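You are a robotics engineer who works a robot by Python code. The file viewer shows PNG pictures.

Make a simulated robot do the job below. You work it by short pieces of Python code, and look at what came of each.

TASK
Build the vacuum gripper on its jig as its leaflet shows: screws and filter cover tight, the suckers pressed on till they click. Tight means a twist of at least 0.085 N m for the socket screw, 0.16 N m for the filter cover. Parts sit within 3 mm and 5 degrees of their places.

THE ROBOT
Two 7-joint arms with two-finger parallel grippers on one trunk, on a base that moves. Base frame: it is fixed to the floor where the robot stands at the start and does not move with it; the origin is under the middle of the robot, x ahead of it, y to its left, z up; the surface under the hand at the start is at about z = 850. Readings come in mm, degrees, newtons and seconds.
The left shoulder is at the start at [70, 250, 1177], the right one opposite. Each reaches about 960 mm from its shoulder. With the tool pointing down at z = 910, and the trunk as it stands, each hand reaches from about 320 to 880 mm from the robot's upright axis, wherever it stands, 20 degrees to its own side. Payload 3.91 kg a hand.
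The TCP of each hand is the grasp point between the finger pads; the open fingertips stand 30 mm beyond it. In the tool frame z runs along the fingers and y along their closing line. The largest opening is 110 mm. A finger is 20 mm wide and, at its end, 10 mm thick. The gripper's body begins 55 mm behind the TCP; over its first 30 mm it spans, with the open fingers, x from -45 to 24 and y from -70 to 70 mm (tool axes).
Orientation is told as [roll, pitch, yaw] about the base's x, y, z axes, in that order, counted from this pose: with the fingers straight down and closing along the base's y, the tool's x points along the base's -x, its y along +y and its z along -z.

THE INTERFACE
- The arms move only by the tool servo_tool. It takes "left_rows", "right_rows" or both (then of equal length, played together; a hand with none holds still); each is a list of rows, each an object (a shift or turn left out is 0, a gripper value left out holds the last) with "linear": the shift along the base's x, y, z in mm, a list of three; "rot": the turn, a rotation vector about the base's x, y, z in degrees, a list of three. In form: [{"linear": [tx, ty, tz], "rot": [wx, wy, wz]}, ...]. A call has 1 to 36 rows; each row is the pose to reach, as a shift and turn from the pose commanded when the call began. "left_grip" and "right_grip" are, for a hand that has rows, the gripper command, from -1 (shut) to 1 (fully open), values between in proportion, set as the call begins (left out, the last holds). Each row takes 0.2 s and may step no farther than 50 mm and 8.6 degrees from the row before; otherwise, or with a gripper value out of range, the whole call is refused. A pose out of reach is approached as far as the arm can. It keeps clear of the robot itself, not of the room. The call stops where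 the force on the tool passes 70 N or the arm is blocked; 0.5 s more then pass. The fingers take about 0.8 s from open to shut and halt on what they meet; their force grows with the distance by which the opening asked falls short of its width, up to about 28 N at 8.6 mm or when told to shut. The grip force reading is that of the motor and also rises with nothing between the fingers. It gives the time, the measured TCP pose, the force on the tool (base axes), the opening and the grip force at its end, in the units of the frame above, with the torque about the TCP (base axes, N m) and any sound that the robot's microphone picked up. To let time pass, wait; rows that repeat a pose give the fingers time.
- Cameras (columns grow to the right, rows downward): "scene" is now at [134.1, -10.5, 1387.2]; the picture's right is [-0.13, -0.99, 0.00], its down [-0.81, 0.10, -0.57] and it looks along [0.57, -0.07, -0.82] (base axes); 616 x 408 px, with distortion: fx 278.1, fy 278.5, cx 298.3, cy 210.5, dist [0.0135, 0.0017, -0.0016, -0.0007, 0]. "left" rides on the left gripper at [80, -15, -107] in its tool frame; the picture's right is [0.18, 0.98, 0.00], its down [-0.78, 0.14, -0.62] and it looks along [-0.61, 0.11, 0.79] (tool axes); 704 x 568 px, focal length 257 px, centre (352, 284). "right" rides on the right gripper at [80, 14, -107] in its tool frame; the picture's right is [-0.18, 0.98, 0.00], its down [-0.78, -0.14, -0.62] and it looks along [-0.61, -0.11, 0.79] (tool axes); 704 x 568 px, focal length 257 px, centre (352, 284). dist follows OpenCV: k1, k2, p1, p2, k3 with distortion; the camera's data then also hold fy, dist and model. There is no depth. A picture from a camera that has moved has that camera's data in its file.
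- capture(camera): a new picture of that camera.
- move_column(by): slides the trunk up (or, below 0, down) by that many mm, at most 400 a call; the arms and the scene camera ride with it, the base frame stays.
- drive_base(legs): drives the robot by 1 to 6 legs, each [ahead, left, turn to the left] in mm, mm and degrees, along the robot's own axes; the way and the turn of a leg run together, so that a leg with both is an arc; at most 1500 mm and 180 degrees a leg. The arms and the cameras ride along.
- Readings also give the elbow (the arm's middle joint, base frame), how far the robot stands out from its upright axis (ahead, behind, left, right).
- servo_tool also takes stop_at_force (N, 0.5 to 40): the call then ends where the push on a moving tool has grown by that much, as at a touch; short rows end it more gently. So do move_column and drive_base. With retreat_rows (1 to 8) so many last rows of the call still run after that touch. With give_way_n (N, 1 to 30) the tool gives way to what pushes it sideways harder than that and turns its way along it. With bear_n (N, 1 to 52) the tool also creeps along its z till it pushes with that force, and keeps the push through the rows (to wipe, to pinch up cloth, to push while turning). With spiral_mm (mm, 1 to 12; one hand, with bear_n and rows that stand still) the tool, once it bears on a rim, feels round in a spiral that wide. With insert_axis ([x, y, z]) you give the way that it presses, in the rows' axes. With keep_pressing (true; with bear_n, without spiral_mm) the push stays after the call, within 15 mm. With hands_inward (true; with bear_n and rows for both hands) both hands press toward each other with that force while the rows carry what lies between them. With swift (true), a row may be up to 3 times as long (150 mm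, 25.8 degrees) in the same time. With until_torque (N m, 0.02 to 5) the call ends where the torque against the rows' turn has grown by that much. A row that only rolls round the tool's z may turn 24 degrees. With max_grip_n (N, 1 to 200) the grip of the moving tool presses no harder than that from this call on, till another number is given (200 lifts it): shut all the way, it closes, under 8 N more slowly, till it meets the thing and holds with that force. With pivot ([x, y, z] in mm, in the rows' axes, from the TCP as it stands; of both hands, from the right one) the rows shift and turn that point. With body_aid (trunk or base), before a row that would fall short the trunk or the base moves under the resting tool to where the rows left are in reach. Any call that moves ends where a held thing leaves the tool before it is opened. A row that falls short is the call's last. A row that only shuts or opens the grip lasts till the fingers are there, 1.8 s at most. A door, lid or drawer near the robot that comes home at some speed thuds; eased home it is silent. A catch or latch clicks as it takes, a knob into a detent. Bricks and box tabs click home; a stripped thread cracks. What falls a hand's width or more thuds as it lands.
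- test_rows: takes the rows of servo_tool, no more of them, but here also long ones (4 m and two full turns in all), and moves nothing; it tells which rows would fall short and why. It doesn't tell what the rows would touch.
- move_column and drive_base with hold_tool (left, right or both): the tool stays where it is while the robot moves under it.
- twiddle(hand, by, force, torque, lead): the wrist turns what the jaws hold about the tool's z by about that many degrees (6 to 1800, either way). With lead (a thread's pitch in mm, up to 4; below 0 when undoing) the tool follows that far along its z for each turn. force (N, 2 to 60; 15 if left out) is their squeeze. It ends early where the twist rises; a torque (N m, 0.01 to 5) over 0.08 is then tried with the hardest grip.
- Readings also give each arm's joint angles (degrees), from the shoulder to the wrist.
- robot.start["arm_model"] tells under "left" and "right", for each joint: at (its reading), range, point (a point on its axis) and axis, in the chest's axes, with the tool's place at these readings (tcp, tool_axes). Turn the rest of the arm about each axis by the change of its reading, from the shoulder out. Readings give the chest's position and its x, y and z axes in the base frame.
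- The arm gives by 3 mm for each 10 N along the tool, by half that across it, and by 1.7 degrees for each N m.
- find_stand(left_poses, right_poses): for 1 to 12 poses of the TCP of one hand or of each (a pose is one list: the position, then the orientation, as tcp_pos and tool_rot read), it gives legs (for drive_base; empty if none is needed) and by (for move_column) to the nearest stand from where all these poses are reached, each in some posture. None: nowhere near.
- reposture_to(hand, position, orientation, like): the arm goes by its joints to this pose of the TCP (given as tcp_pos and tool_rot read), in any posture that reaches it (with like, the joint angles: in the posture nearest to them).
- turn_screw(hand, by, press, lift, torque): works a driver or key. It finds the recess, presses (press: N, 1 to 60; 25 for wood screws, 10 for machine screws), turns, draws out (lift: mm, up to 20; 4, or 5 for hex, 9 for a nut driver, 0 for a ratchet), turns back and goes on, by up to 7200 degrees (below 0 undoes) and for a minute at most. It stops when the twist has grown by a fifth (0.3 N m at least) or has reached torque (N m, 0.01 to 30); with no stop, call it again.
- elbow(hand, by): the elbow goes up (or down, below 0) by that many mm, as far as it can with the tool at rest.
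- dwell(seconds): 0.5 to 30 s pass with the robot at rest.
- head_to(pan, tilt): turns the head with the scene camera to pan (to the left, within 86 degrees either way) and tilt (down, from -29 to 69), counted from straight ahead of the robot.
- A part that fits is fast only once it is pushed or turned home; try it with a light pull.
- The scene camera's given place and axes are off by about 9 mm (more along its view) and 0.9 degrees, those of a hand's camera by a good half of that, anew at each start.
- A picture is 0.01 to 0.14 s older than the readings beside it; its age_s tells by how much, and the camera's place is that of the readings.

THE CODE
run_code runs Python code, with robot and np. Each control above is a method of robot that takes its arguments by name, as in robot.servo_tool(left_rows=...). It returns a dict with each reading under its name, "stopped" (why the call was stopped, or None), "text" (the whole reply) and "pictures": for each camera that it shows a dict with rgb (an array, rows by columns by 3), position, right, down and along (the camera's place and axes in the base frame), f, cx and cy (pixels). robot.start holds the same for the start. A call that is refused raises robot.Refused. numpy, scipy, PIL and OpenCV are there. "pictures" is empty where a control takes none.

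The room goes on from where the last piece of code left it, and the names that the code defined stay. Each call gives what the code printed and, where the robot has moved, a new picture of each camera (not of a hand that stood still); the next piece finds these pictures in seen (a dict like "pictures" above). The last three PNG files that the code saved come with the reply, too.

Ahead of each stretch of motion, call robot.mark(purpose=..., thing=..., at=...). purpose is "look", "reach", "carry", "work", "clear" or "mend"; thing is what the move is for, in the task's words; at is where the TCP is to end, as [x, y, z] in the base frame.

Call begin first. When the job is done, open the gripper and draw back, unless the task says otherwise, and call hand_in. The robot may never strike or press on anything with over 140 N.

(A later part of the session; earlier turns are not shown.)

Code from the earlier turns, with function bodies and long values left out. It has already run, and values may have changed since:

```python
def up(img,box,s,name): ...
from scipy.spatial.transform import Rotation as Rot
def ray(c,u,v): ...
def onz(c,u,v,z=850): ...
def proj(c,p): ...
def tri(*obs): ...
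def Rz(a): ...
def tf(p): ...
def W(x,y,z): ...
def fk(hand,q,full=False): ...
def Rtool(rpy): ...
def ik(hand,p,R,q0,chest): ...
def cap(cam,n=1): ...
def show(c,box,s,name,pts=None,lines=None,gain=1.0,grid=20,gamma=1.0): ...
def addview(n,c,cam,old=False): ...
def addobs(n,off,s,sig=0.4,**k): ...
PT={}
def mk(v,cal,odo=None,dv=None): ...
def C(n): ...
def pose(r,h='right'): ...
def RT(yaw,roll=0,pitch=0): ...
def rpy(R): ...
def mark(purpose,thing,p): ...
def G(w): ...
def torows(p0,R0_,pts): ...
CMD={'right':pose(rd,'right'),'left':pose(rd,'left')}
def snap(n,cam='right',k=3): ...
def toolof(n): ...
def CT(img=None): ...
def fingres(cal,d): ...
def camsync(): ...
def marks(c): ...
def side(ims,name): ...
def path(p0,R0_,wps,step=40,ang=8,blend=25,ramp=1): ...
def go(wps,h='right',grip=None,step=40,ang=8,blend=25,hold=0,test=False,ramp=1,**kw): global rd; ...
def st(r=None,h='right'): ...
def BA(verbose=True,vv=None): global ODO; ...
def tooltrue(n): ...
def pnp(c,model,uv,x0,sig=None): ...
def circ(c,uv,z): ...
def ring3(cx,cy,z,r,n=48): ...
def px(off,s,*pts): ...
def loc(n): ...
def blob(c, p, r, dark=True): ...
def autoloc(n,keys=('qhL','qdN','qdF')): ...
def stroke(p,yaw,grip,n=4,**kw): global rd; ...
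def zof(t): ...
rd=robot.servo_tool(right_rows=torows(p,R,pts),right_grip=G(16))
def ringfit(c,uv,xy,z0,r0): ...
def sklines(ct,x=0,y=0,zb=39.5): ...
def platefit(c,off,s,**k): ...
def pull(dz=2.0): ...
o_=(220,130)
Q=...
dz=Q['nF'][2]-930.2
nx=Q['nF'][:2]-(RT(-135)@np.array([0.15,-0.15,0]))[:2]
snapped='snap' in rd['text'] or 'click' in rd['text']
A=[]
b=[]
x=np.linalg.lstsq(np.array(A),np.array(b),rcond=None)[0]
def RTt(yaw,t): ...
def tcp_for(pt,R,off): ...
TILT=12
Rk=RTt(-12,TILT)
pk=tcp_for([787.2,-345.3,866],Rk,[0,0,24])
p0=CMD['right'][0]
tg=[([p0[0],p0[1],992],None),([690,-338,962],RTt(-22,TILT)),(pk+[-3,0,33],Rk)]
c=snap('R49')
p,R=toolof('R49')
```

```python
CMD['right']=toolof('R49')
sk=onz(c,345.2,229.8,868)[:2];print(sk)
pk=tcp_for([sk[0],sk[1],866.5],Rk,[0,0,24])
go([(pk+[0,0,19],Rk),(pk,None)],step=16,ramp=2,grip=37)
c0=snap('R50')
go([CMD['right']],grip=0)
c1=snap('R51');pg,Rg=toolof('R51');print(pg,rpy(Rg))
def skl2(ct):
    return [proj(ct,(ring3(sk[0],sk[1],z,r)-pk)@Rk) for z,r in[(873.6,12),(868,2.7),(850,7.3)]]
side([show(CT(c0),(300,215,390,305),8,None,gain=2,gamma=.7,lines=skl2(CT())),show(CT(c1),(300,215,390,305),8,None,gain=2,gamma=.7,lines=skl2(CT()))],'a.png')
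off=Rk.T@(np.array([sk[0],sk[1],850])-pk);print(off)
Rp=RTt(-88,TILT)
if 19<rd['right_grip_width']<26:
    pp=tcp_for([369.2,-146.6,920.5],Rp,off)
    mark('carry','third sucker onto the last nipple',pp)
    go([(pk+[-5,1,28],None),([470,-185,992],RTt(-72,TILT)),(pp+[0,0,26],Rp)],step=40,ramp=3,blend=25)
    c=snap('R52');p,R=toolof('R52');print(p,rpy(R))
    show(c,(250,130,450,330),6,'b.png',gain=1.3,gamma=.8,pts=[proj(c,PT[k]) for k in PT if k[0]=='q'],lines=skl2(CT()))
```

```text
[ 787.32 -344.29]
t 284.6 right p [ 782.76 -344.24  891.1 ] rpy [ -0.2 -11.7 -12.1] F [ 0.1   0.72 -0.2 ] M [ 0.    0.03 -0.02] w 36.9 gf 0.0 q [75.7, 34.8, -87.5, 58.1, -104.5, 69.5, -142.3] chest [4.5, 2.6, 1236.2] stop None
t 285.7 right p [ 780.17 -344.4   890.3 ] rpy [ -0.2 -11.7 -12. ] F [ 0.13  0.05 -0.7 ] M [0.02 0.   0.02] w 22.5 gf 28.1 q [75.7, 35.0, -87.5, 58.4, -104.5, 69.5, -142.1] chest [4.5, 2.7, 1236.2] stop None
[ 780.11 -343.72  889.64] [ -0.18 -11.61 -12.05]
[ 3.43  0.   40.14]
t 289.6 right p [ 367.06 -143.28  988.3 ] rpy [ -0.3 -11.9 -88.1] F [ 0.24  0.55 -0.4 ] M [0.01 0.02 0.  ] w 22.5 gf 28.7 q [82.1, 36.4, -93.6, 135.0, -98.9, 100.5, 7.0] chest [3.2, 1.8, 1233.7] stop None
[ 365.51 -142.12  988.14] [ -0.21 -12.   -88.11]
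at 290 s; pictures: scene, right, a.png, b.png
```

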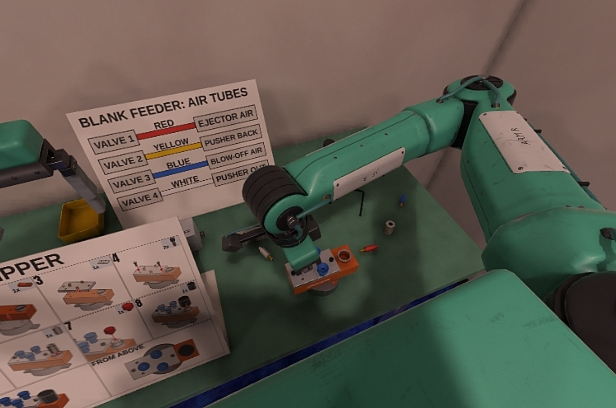

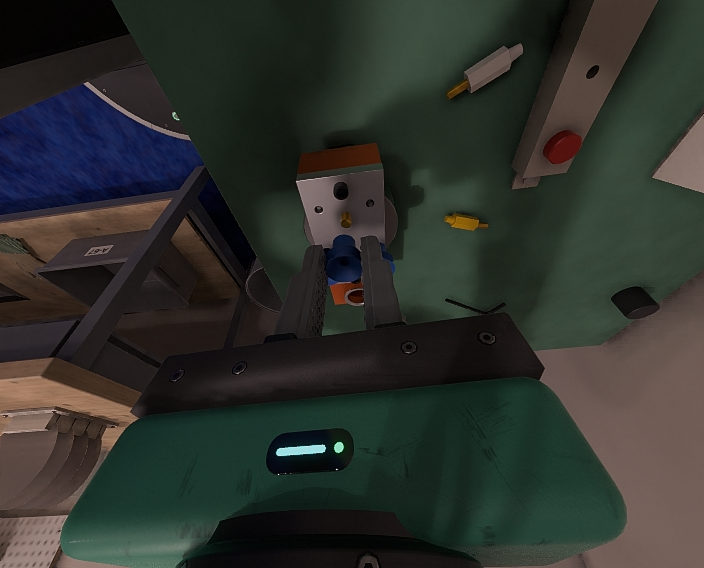

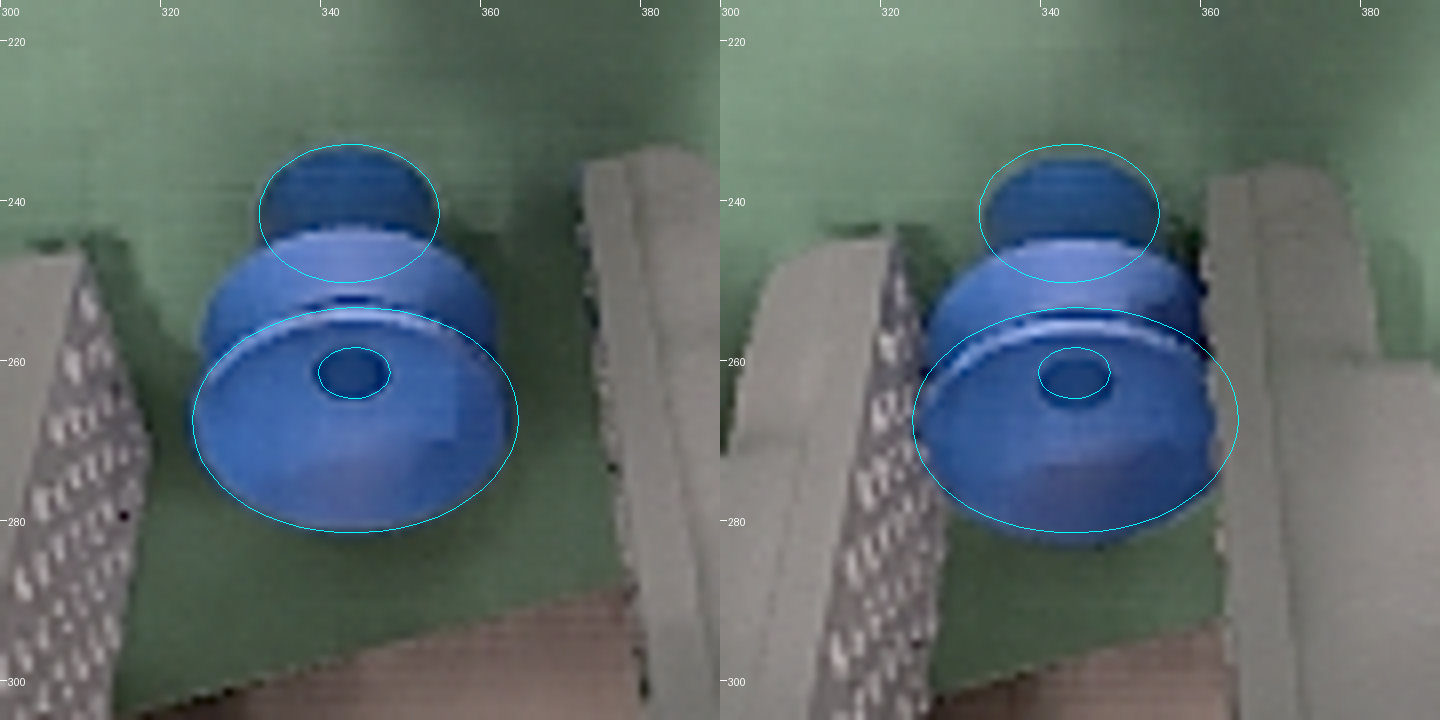

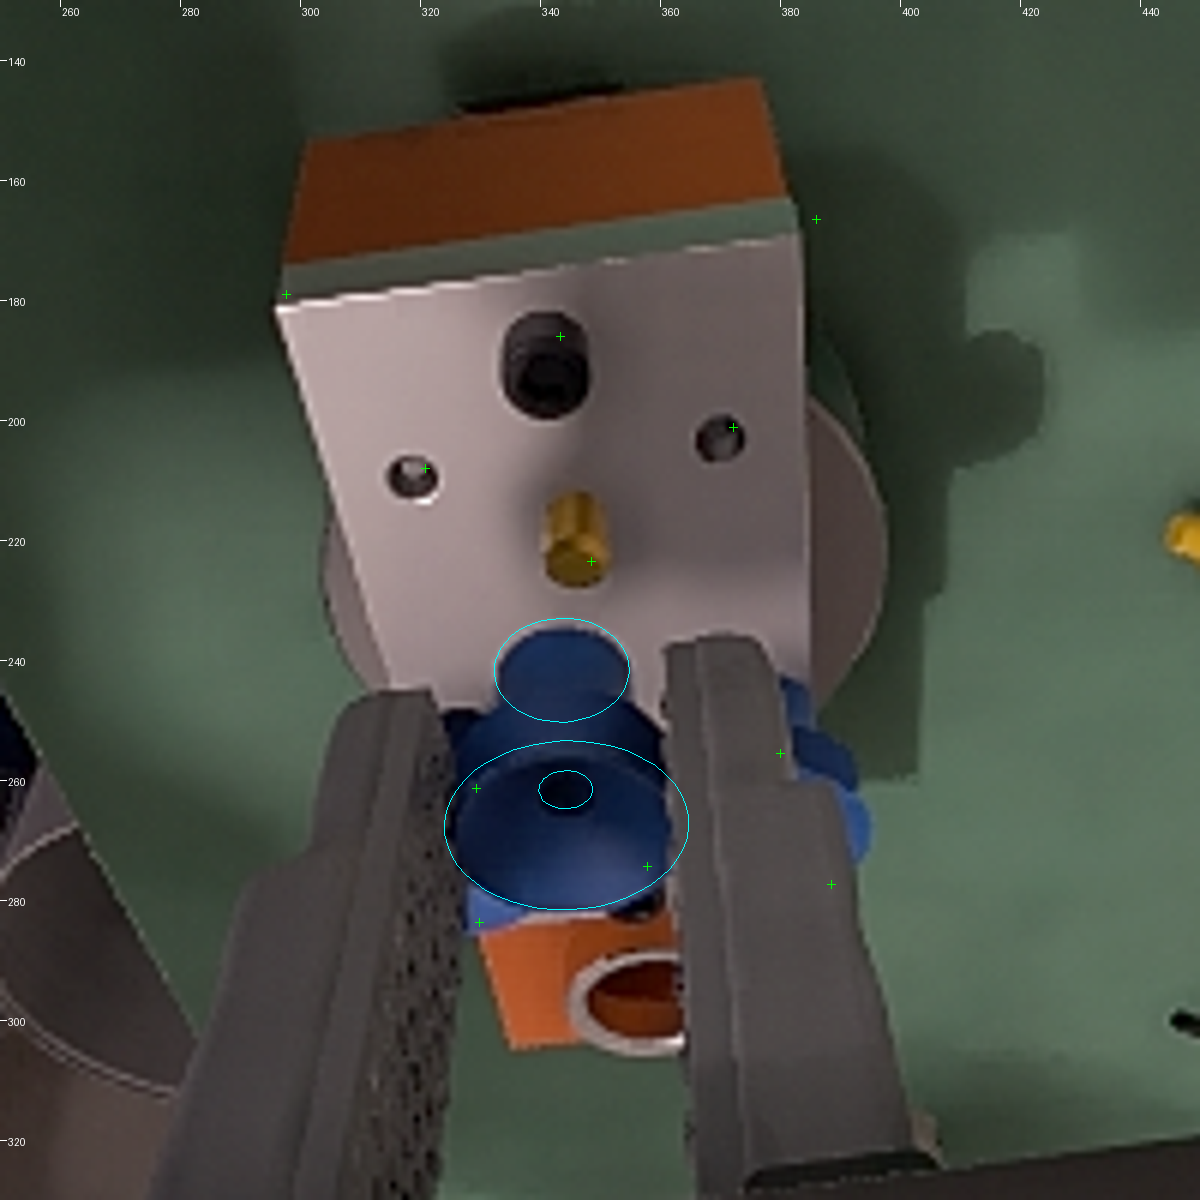

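```python
o_=(250,130)
hole=onz(c1,344.5,263.0,868);off=Rg.T@(np.r_[hole[:2],850]-pg);print(hole,off)
Rp=RTt(-88,11.7)
Q=platefit(c,o_,6,NL=(275,309),FL=(801,234),dN=(413,478),dF=(720,439),n1=(576,568),sL=(546,377))
print(Q['n1'],'sucker base now',p+R@off)
CMD['right']=(p,R);zp=Q['n1'][2]-10.2
pp=tcp_for([Q['n1'][0],Q['n1'][1],zp+0.5],Rp,off)
mark('work','third sucker pressed onto the last nipple',pp)
go([(pp+[0,0,18],Rp),(pp+[0,0,12],None)],step=6,blend=2)
c=snap('R53');p,R=toolof('R53')
uv=[blob(c,Q[k],2.8) for k in('dN','dF')]
dd=np.mean([onz(c,*q,Q[k][2]+p[2]-CMD['right'][0][2])-Q[k] for q,k in zip(uv,('dN','dF'))],0)
d=(Q['n1']+dd-(p+R@off))[:2];print('left',d,dd,p,rpy(R))
if np.linalg.norm(d)<2.2:
    t=pp+np.r_[d*0.8,0]
    go([(t+[0,0,10],None),(t+[0,0,-5],None)],step=2.8,blend=0,hold=1,stop_at_force=17)
    snapped='snap' in rd['text'] or 'click' in rd['text']
    c=snap('R54');p,R=toolof('R54');print(p,rpy(R),pp)
    if snapped:
        mark('work','third sucker tried with a light pull',pp+[0,0,1])
        f=pull(1.0+0.25*max(0,rd['right_ft_force'][2]))
show(c,(250,130,450,330),6,'b.png',gain=1.3,gamma=.8,lines=skl2(CT()))
```

```text
[ 785.57 -344.99  868.  ] [ 2.48  0.01 39.95]
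pnp [ 366.98 -168.99  919.68    0.     -0.01   -1.53] rms 0.20 sd [0.17 0.25 0.4  0.15 0.15 0.23]
[ 367.55 -147.7   929.88] sucker base now [ 365.57 -148.    948.55]
t 290.7 right p [ 368.14 -141.58  969.6 ] rpy [ -0.2 -11.6 -88. ] F [-0.16  0.62  0.  ] M [0.   0.01 0.01] w 22.5 gf 27.6 q [80.3, 36.6, -95.1, 134.4, -101.9, 99.3, 6.5] chest [3.2, 1.9, 1233.7] stop None
left [ 0.96 -1.3 ] [ 1.59 -0.57 -1.65] [ 367.98 -141.34  970.15] [ -0.02 -11.64 -88.01]
t 293.0 right p [ 368.91 -141.81  959.7 ] rpy [ -0.2 -11.5 -88.1] F [-2.55  1.9   1.1 ] M [ 0.02  0.07 -0.05] w 22.5 gf 28.2 q [79.3, 36.6, -95.8, 133.7, -103.4, 98.7, 6.0] chest [4.3, 2.2, 1234.5] stop stopped in row 9 (right hand): the force on the tool changed by as much as was asked; the commanded pose now lies on the row's line, as far along as the tool got
   >> heard: snap
[ 370.73 -140.86  961.02] [ -0.14 -11.49 -88.12] [ 367.33 -142.03  959.81]
t 293.7 right p [ 369.01 -141.85  959.8 ] rpy [ -0.3 -11.4 -88.1] F [-2.62  1.49 -3.6 ] M [ 0.03  0.03 -0.03] w 22.5 gf 27.8 q [79.3, 36.6, -95.7, 133.8, -103.4, 98.6, 6.1] chest [4.8, 2.3, 1234.5] stop None
at 294 s; pictures: scene, right, b.png
```

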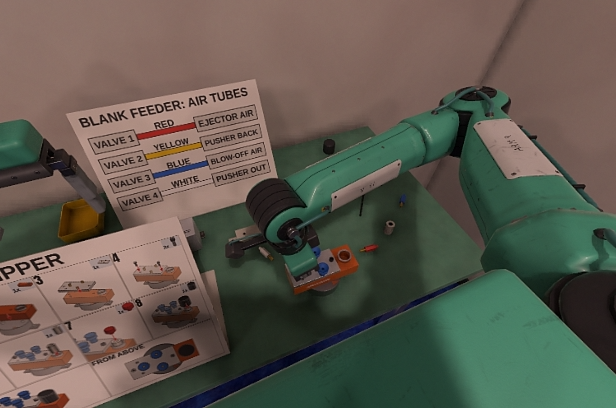

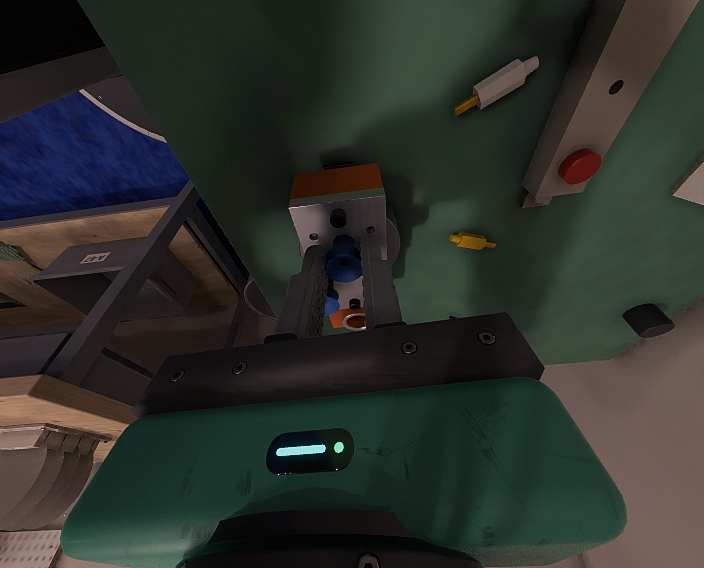

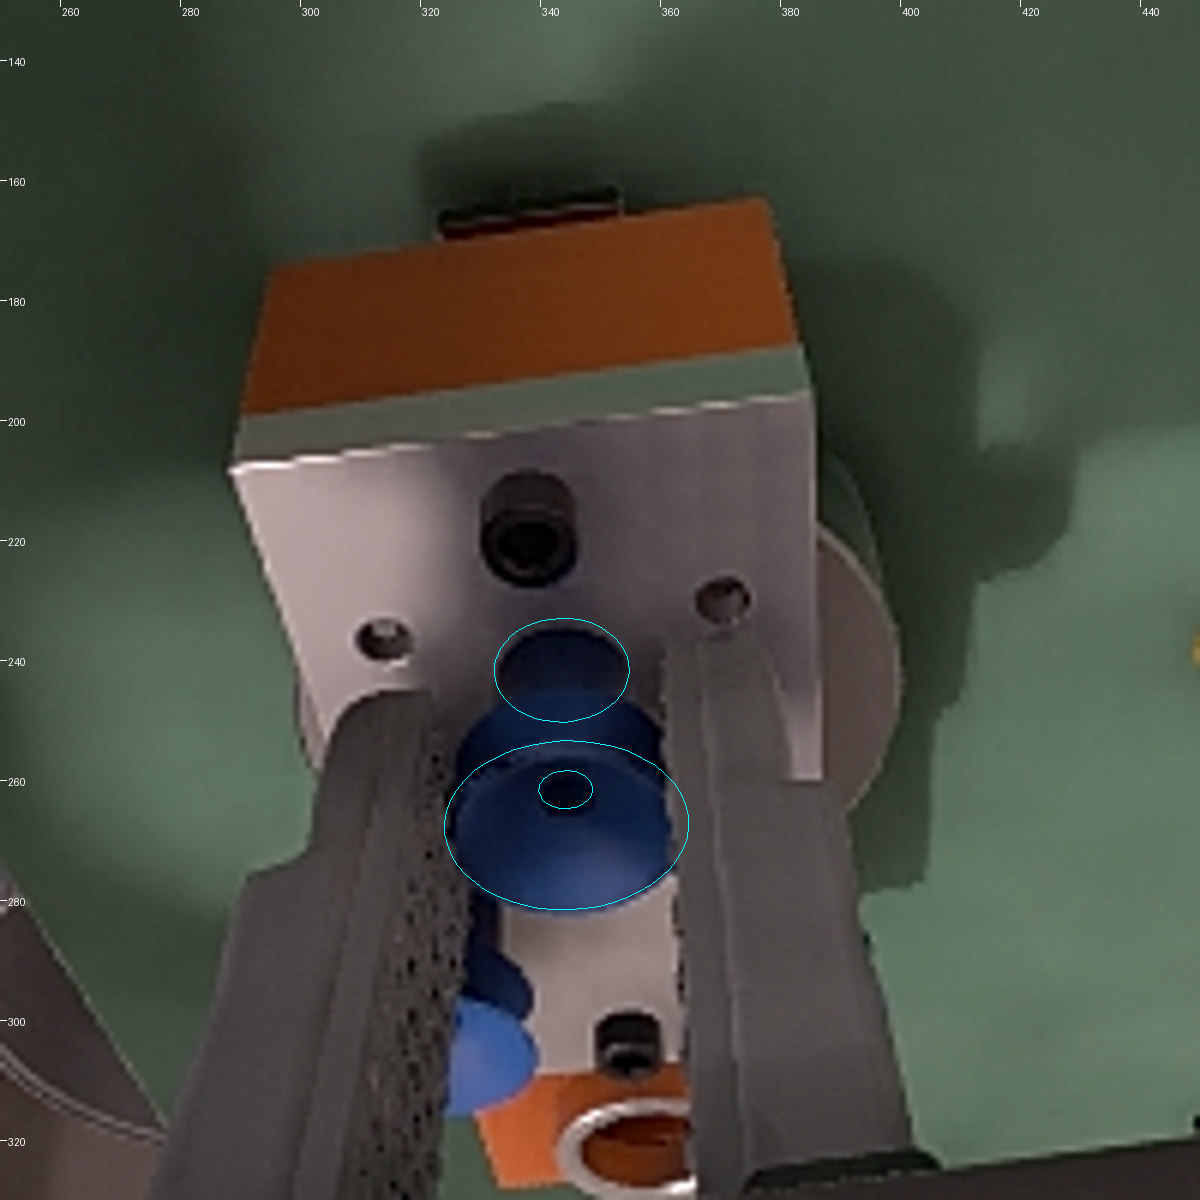

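```python
c27=C('R27');o_=(240,130)
outer=px(o_,5,(607,480),(625,425),(670,382),(740,362),(805,378),(850,420),(864,480),(848,540),(800,585),(730,601),(690,594))
inner=px(o_,5,(638,490),(655,438),(700,401),(750,392),(800,410),(830,455),(826,510),(790,552),(735,568))
for z in (919,920,921): print(z,circ(c27,outer,z),circ(c27,inner,z))
ax=circ(c27,outer,920.3)[0][:2]
for z in (886,889,892,895,898): print(z,[round(np.linalg.norm(onz(c27,u,v,z)[:2]-ax),1) for u,v in px(o_,5,(650,468),(700,487),(750,474),(785,445),(800,412))])
mark('clear','third sucker',[369,-140,992])
go([CMD['right']],grip=33)
p0=CMD['right'][0]
mark('reach','filter',[415.4,-409.3,908])
go([(p0+[0,4,31],None),([395,-300,975],RTt(-90,4)),([415.4,-409.3,928],RT(-91))],step=42,blend=12,ramp=2)
c=snap('R55');p,R=toolof('R55');print(p,rpy(R),PT['fil'])
show(c,(300,195,390,285),10,'a.png',gain=1.4,gamma=.8)
s=snap('S11','scene',4)
show(s,(270,225,380,305),12,'c.png',gain=1.4)
```

```text
919 (array([ 365.5 , -243.85,   15.53]), np.float64(0.29686462180084844)) (array([ 366.  , -244.18,   11.54]), np.float64(0.1340990783994263))
920 (array([ 365.98, -244.01,   15.42]), np.float64(0.2947658036860867)) (array([ 366.48, -244.33,   11.46]), np.float64(0.1331510045831161))
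921 (array([ 366.47, -244.17,   15.31]), np.float64(0.292666985571316)) (array([ 366.96, -244.48,   11.38]), np.float64(0.1322029307668036))
886 [np.float64(15.3), np.float64(16.3), np.float64(15.9), np.float64(15.3), np.float64(14.2)]
889 [np.float64(14.2), np.float64(14.9), np.float64(14.4), np.float64(14.0), np.float64(13.2)]
892 [np.float64(13.2), np.float64(13.4), np.float64(13.0), np.float64(12.8), np.float64(12.4)]
895 [np.float64(12.3), np.float64(12.0), np.float64(11.5), np.float64(11.6), np.float64(11.6)]
898 [np.float64(11.4), np.float64(10.6), np.float64(10.0), np.float64(10.5), np.float64(11.0)]
t 294.7 right p [ 369.13 -141.58  960.7 ] rpy [ -0.2 -11.5 -88.1] F [0.35 0.28 0.1 ] M [ 0.   -0.02  0.03] w 32.5 gf 0.1 q [79.3, 36.6, -95.7, 133.9, -103.4, 98.8, 6.2] chest [3.3, 1.3, 1234.1] stop None
t 297.8 right p [ 413.05 -410.49  927.2 ] rpy [  0.4   0.  -91. ] F [ 0.22  0.01 -0.1 ] M [-0.02 -0.05 -0.02] w 32.5 gf 0.1 q [75.3, 82.4, -94.2, 125.0, -103.0, 75.6, -44.9] chest [3.0, 0.7, 1234.1] stop None
[ 413.69 -407.81  928.08] [  0.21   0.05 -90.88] [ 415.13 -409.11  882.32]
at 298 s; pictures: scene, right, a.png, c.png
```

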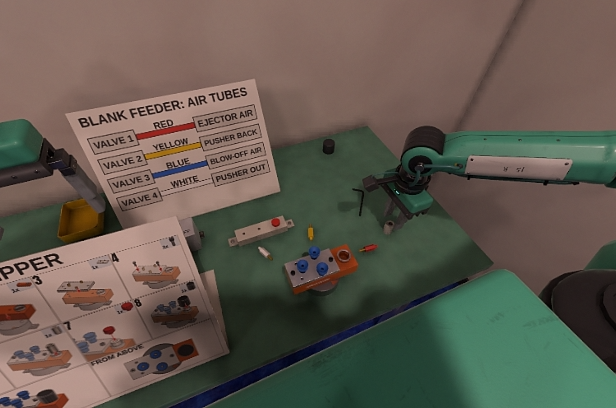

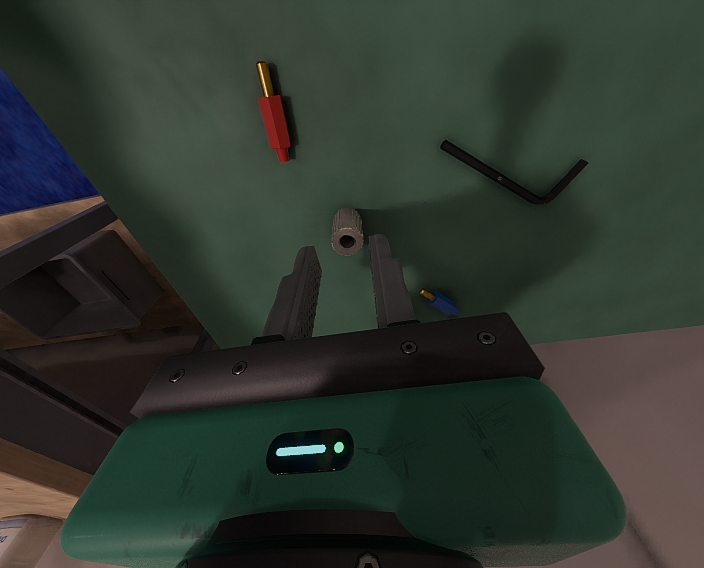

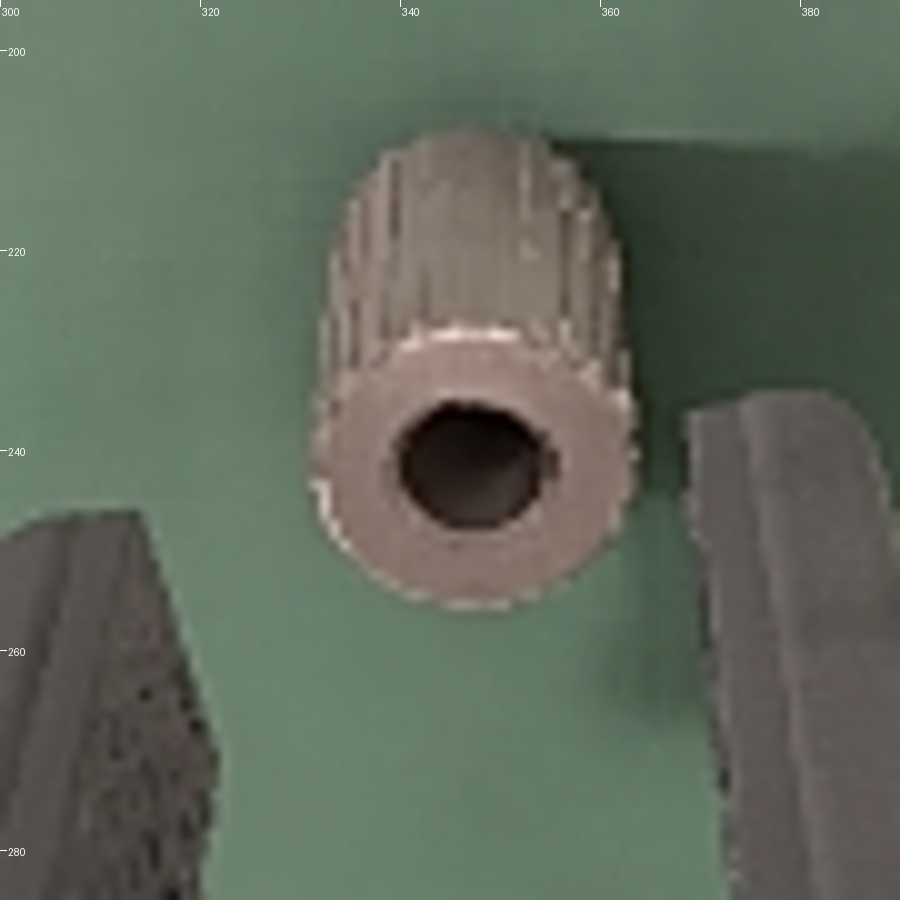

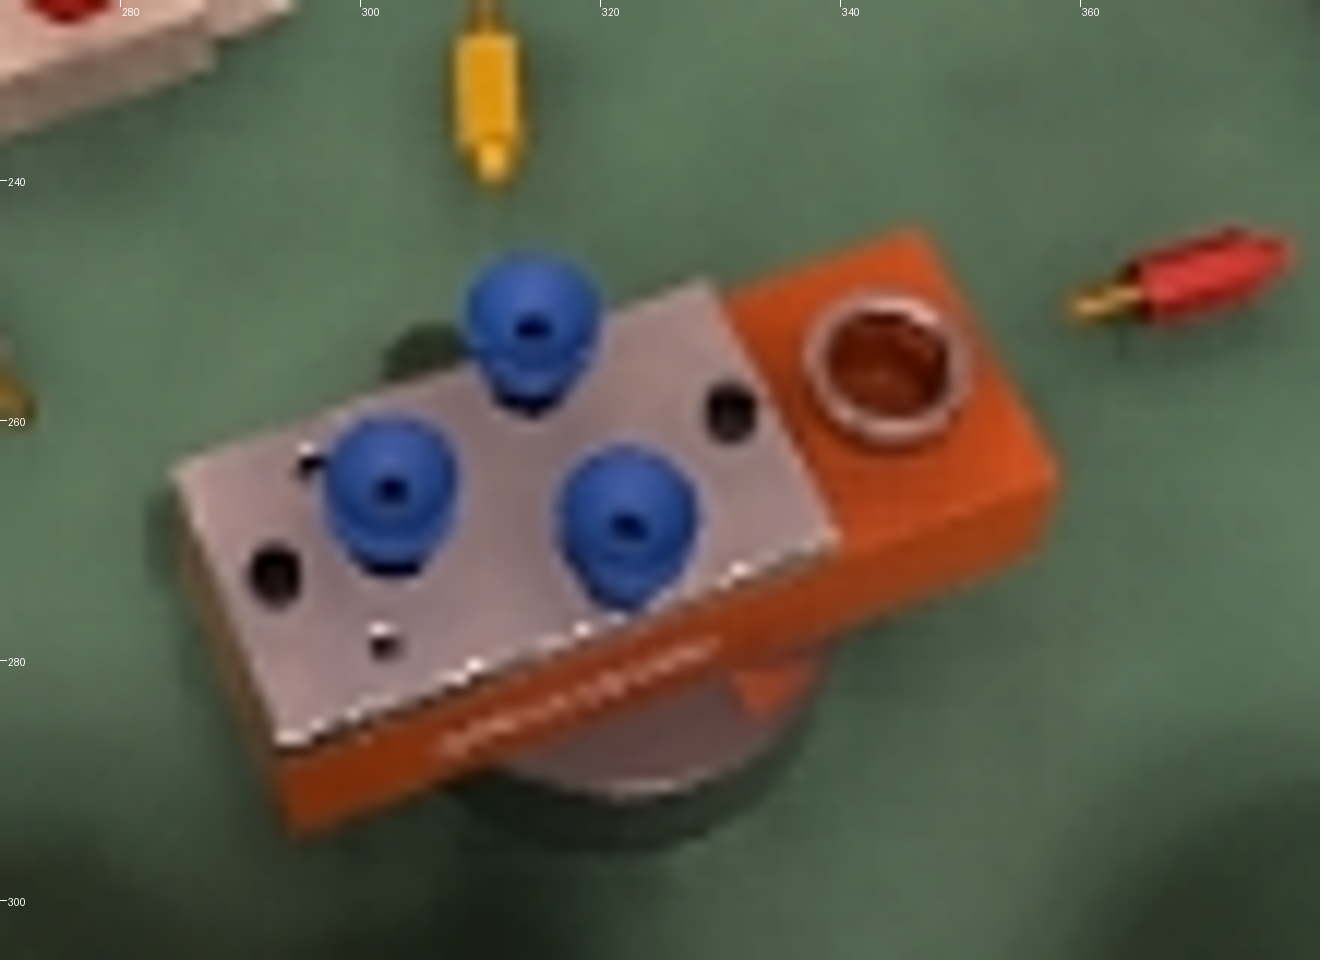

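```python
CMD['right']=toolof('R55')
f_=onz(c,347.2,241.6,882.3)[:2];print(f_,circ(c,px((300,195),10,(312,470),(360,372),(470,326),(585,370),(636,460),(590,565),(475,610),(360,567)),882.3))
go([([f_[0],f_[1],918],RT(-91)),([f_[0],f_[1],907.8],None)],step=10,ramp=1)
c0=snap('R56')
go([CMD['right']],grip=0)
c1=snap('R57');pg,Rg=toolof('R57');print(pg,rpy(Rg))
fl=[proj(CT(),ring3(0,0,z,r)) for z,r in[(25.5,10.5),(25.5,5),(57.8,10.5)]]
side([show(CT(c0),(300,205,390,295),8,None,gain=1.6,gamma=.7,lines=fl),show(CT(c1),(300,205,390,295),8,None,gain=1.6,gamma=.7,lines=fl)],'a.png')
WC=np.array([366.8,-244.0])
if 17<rd['right_grip_width']<23:
    mark('carry','filter into the well',[WC[0],WC[1],953.3])
    go([([f_[0]-1,f_[1]+3,935],None),([385,-305,988],None),([WC[0],WC[1],988],None)],step=34,ramp=3,blend=25)
    c=snap('R58');p,R=toolof('R58');print(p,rpy(R))
    show(c,(270,130,430,300),7,'b.png',gain=1.3,gamma=.8,lines=fl)
```

```text
[ 415.49 -407.56] (array([ 415.5 , -408.19,   10.76]), np.float64(0.11988591598276753))
t 299.1 right p [ 416.69 -408.94  906.7 ] rpy [ -0.5   0.2 -90.9] F [-0.49  0.87 -0.4 ] M [ 0.03 -0.03 -0.05] w 32.5 gf 0.0 q [73.3, 81.0, -95.2, 123.1, -104.2, 73.5, -45.0] chest [3.0, 0.7, 1234.1] stop None
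t 299.6 right p [ 416.48 -409.17  906.7 ] rpy [  0.1   0.  -90.8] F [-0.57 -0.29  0.7 ] M [ 0.02 -0.01  0.  ] w 20.0 gf 28.1 q [73.3, 81.2, -95.2, 123.3, -104.7, 73.3, -44.8] chest [2.9, 0.7, 1234.1] stop None
[ 415.63 -409.17  906.36] [  0.07   0.09 -90.96]
t 302.2 right p [ 367.5  -247.03  988.5 ] rpy [ -0.3   0.1 -91. ] F [ 0.49  1.1  -0.3 ] M [ 0.   -0.02 -0.02] w 20.0 gf 27.6 q [79.8, 63.8, -90.8, 140.1, -100.4, 87.0, -12.6] chest [4.0, 1.7, 1237.4] stop None
[ 367.44 -245.15  988.1 ] [ -0.36   0.07 -90.96]
at 302 s; pictures: scene, right, a.png, b.png
```

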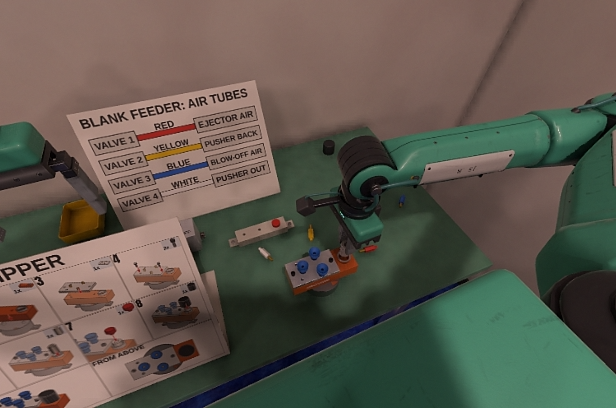

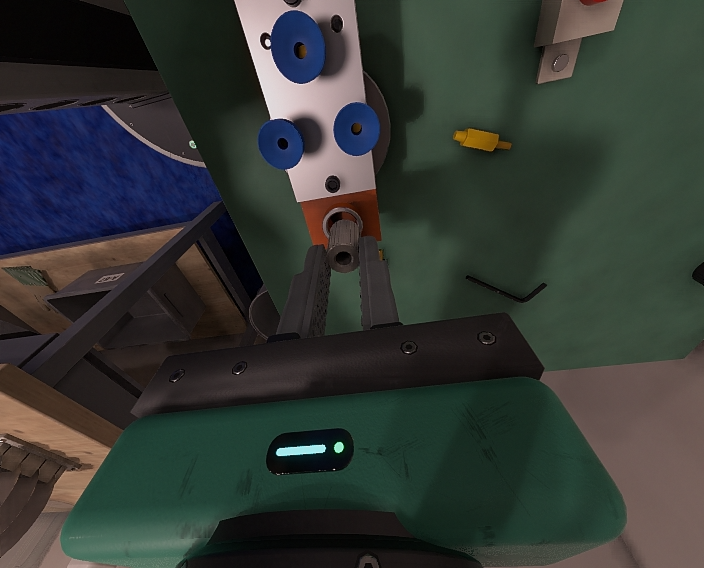

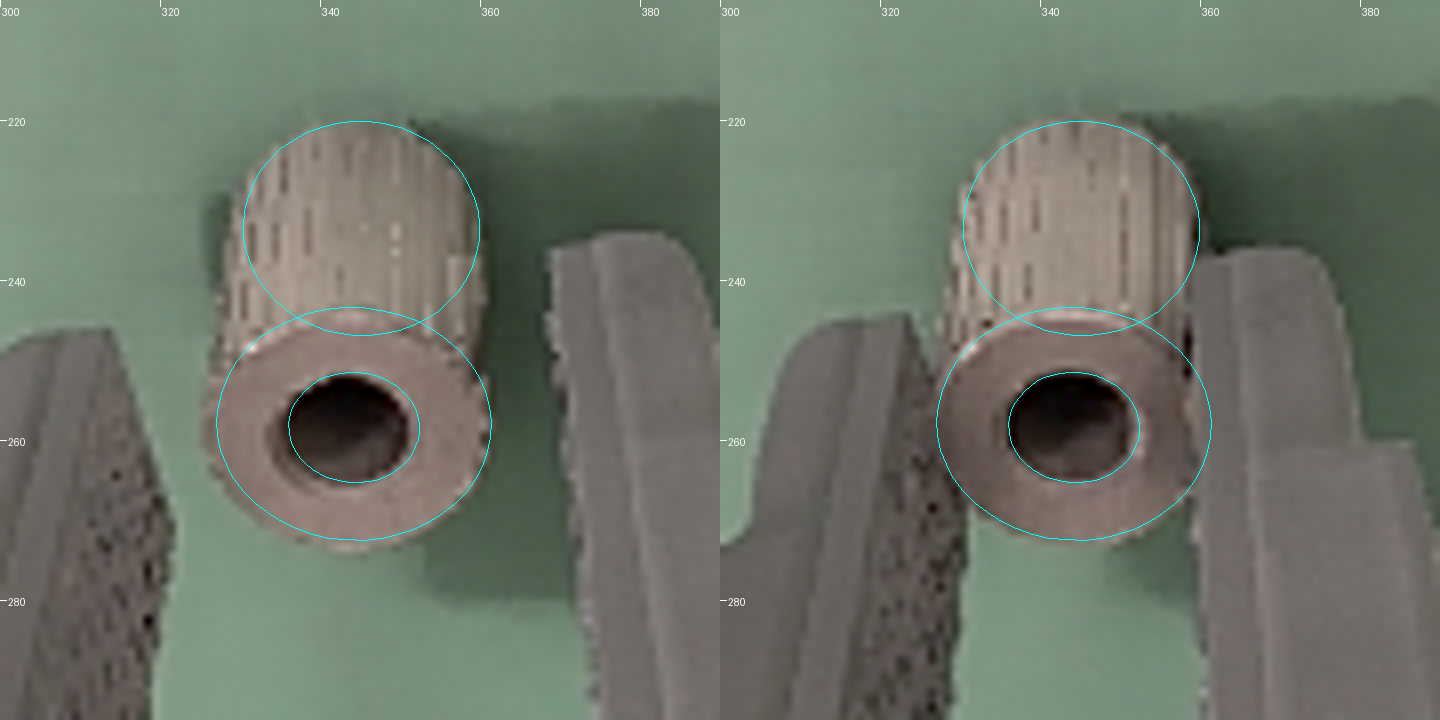

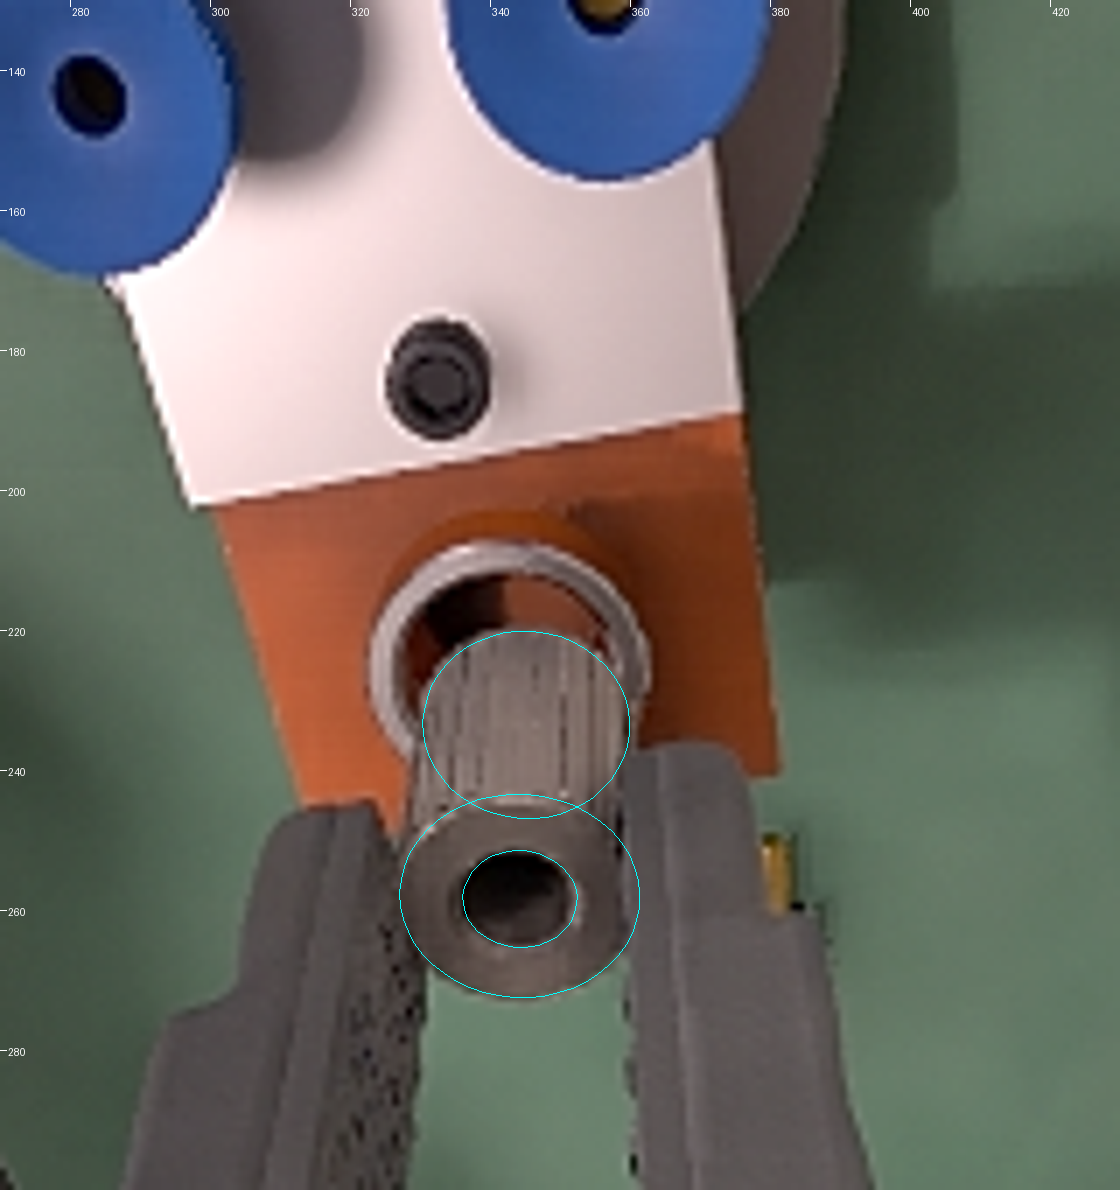

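```python
o_=(270,130)
Q=platefit(c,o_,7,NR=(190,508),FR=(743,411),sR=(437,387),dF=((337-270)*7,(23-130)*7))
outer=px(o_,7,(408,758),(375,712),(369,660),(390,598),(440,552),(505,537),(575,553),(630,602),(651,670))
inner=px(o_,7,(410,720),(399,670),(420,612),(470,577),(520,572),(575,592),(612,635))
zr=Q['ring'][2]+0.3
a=circ(c,outer,zr);b=circ(c,inner,zr);print(Q['ring'],a,b,'filter bottom',p+R@[0,0,57.5])
wc=(a[0][:2]+b[0][:2])/2
CMD['right']=(p,R);dz=zr-920.3
go([([wc[0],wc[1],982+dz],RT(-91)),([wc[0],wc[1],950+dz],None)],step=4.5,blend=2,hold=1,stop_at_force=7)
c=snap('R59');p,R=toolof('R59');print(p,rpy(R))
show(c,(270,130,430,300),7,'b.png',gain=1.3,gamma=.8,lines=fl[:2])
```

```text
pnp [ 367.48 -168.19  920.27    0.02   -0.02   -1.79] rms 0.22 sd [0.1  0.08 0.29 0.15 0.15 0.12]
[ 365.1  -244.15  920.25] (array([ 365.39, -243.54,   14.95]), np.float64(0.0956586656908077)) (array([ 365.34, -243.95,   11.8 ]), np.float64(0.0453926525500873)) filter bottom [ 367.08 -245.07  930.6 ]
t 304.8 right p [ 365.64 -245.55  954.4 ] rpy [  0.1  -0.2 -90.9] F [-1.17 -0.9  -0.6 ] M [ 0.01 -0.01  0.03] w 20.0 gf 28.0 q [75.6, 63.1, -93.1, 139.4, -106.7, 84.7, -11.9] chest [4.1, 2.0, 1237.2] stop stopped in row 10 (right hand): the force on the tool changed by as much as was asked; the commanded pose now lies on the row's line, as far along as the tool got
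[ 365.97 -243.68  954.12] [  0.14  -0.11 -90.99]
at 305 s; pictures: scene, right, b.png
```

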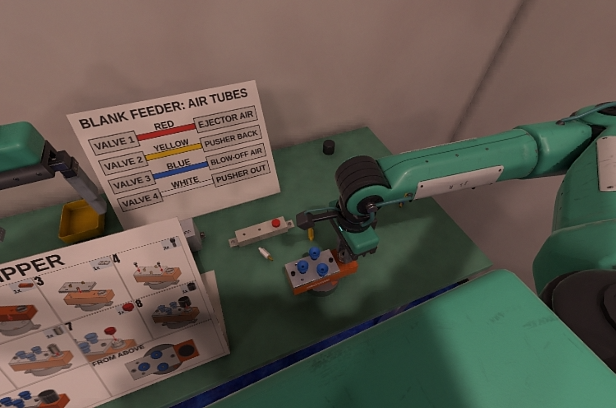

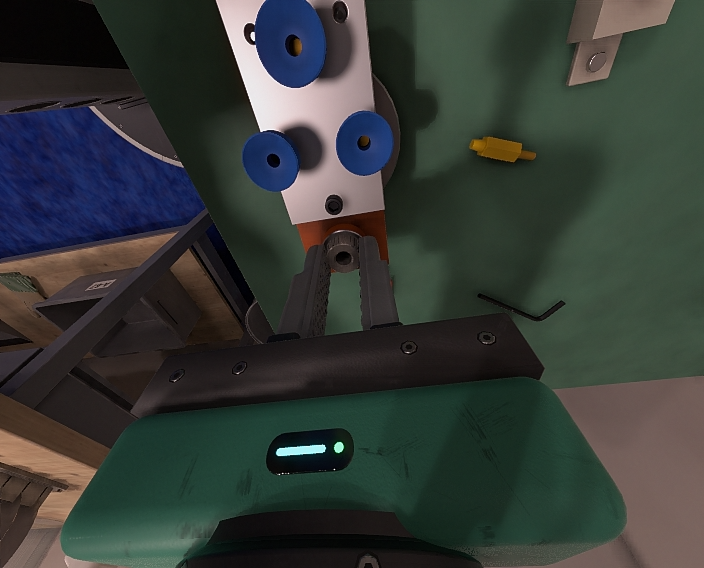

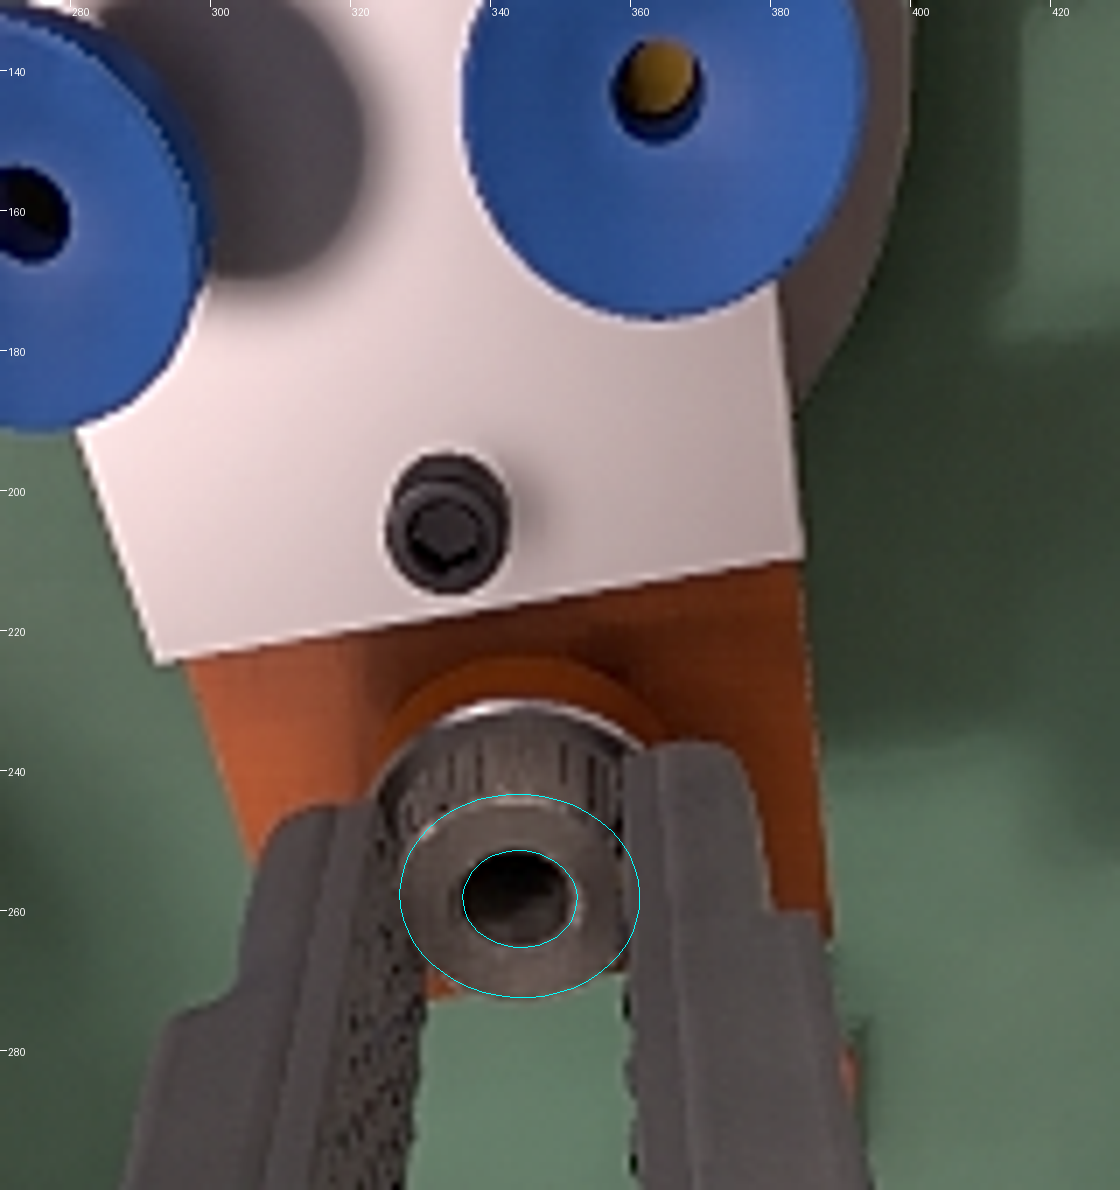

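```python
mark('clear','filter',[wc[0],wc[1],982])
go([CMD['right']],grip=34)
ca=snap('R60')
p0=CMD['right'][0]
mark('reach','red filter plug',[538.8,-145.2,904.5])
go([(p0+[0,0,28],None),([430,-212,980],None),([538.8,-145.2,924],RT(-91.2))],step=38,blend=12,ramp=2)
c=snap('R61');p,R=toolof('R61');print(p,rpy(R))
side([show(CT(ca),(300,205,390,295),8,None,gain=1.6,gamma=.7,lines=fl[:2]),show(c,(300,160,390,295),8,None,gain=1.4,gamma=.8,pts=[proj(c,PT[k]) for k in('redt','hNR','hFR')])],'a.png')
```

```text
t 305.9 right p [ 365.93 -246.12  954.9 ] rpy [  0.   -0.2 -90.9] F [ 0.21  0.23 -0.1 ] M [0.   0.01 0.02] w 34.0 gf 0.0 q [75.5, 63.3, -93.2, 139.4, -106.7, 84.6, -12.1] chest [4.0, 2.0, 1237.3] stop None
t 308.2 right p [ 536.84 -146.96  924.3 ] rpy [  0.2  -0.1 -91.4] F [-1.01  0.67 -0.3 ] M [-0.02 -0.    0.02] w 34.0 gf 0.0 q [76.8, 38.5, -91.5, 107.3, -103.1, 83.8, -19.0] chest [4.1, 2.0, 1234.3] stop None
[ 537.38 -145.5   924.32] [  0.13   0.04 -91.43]
at 308 s; pictures: scene, right, a.png
```

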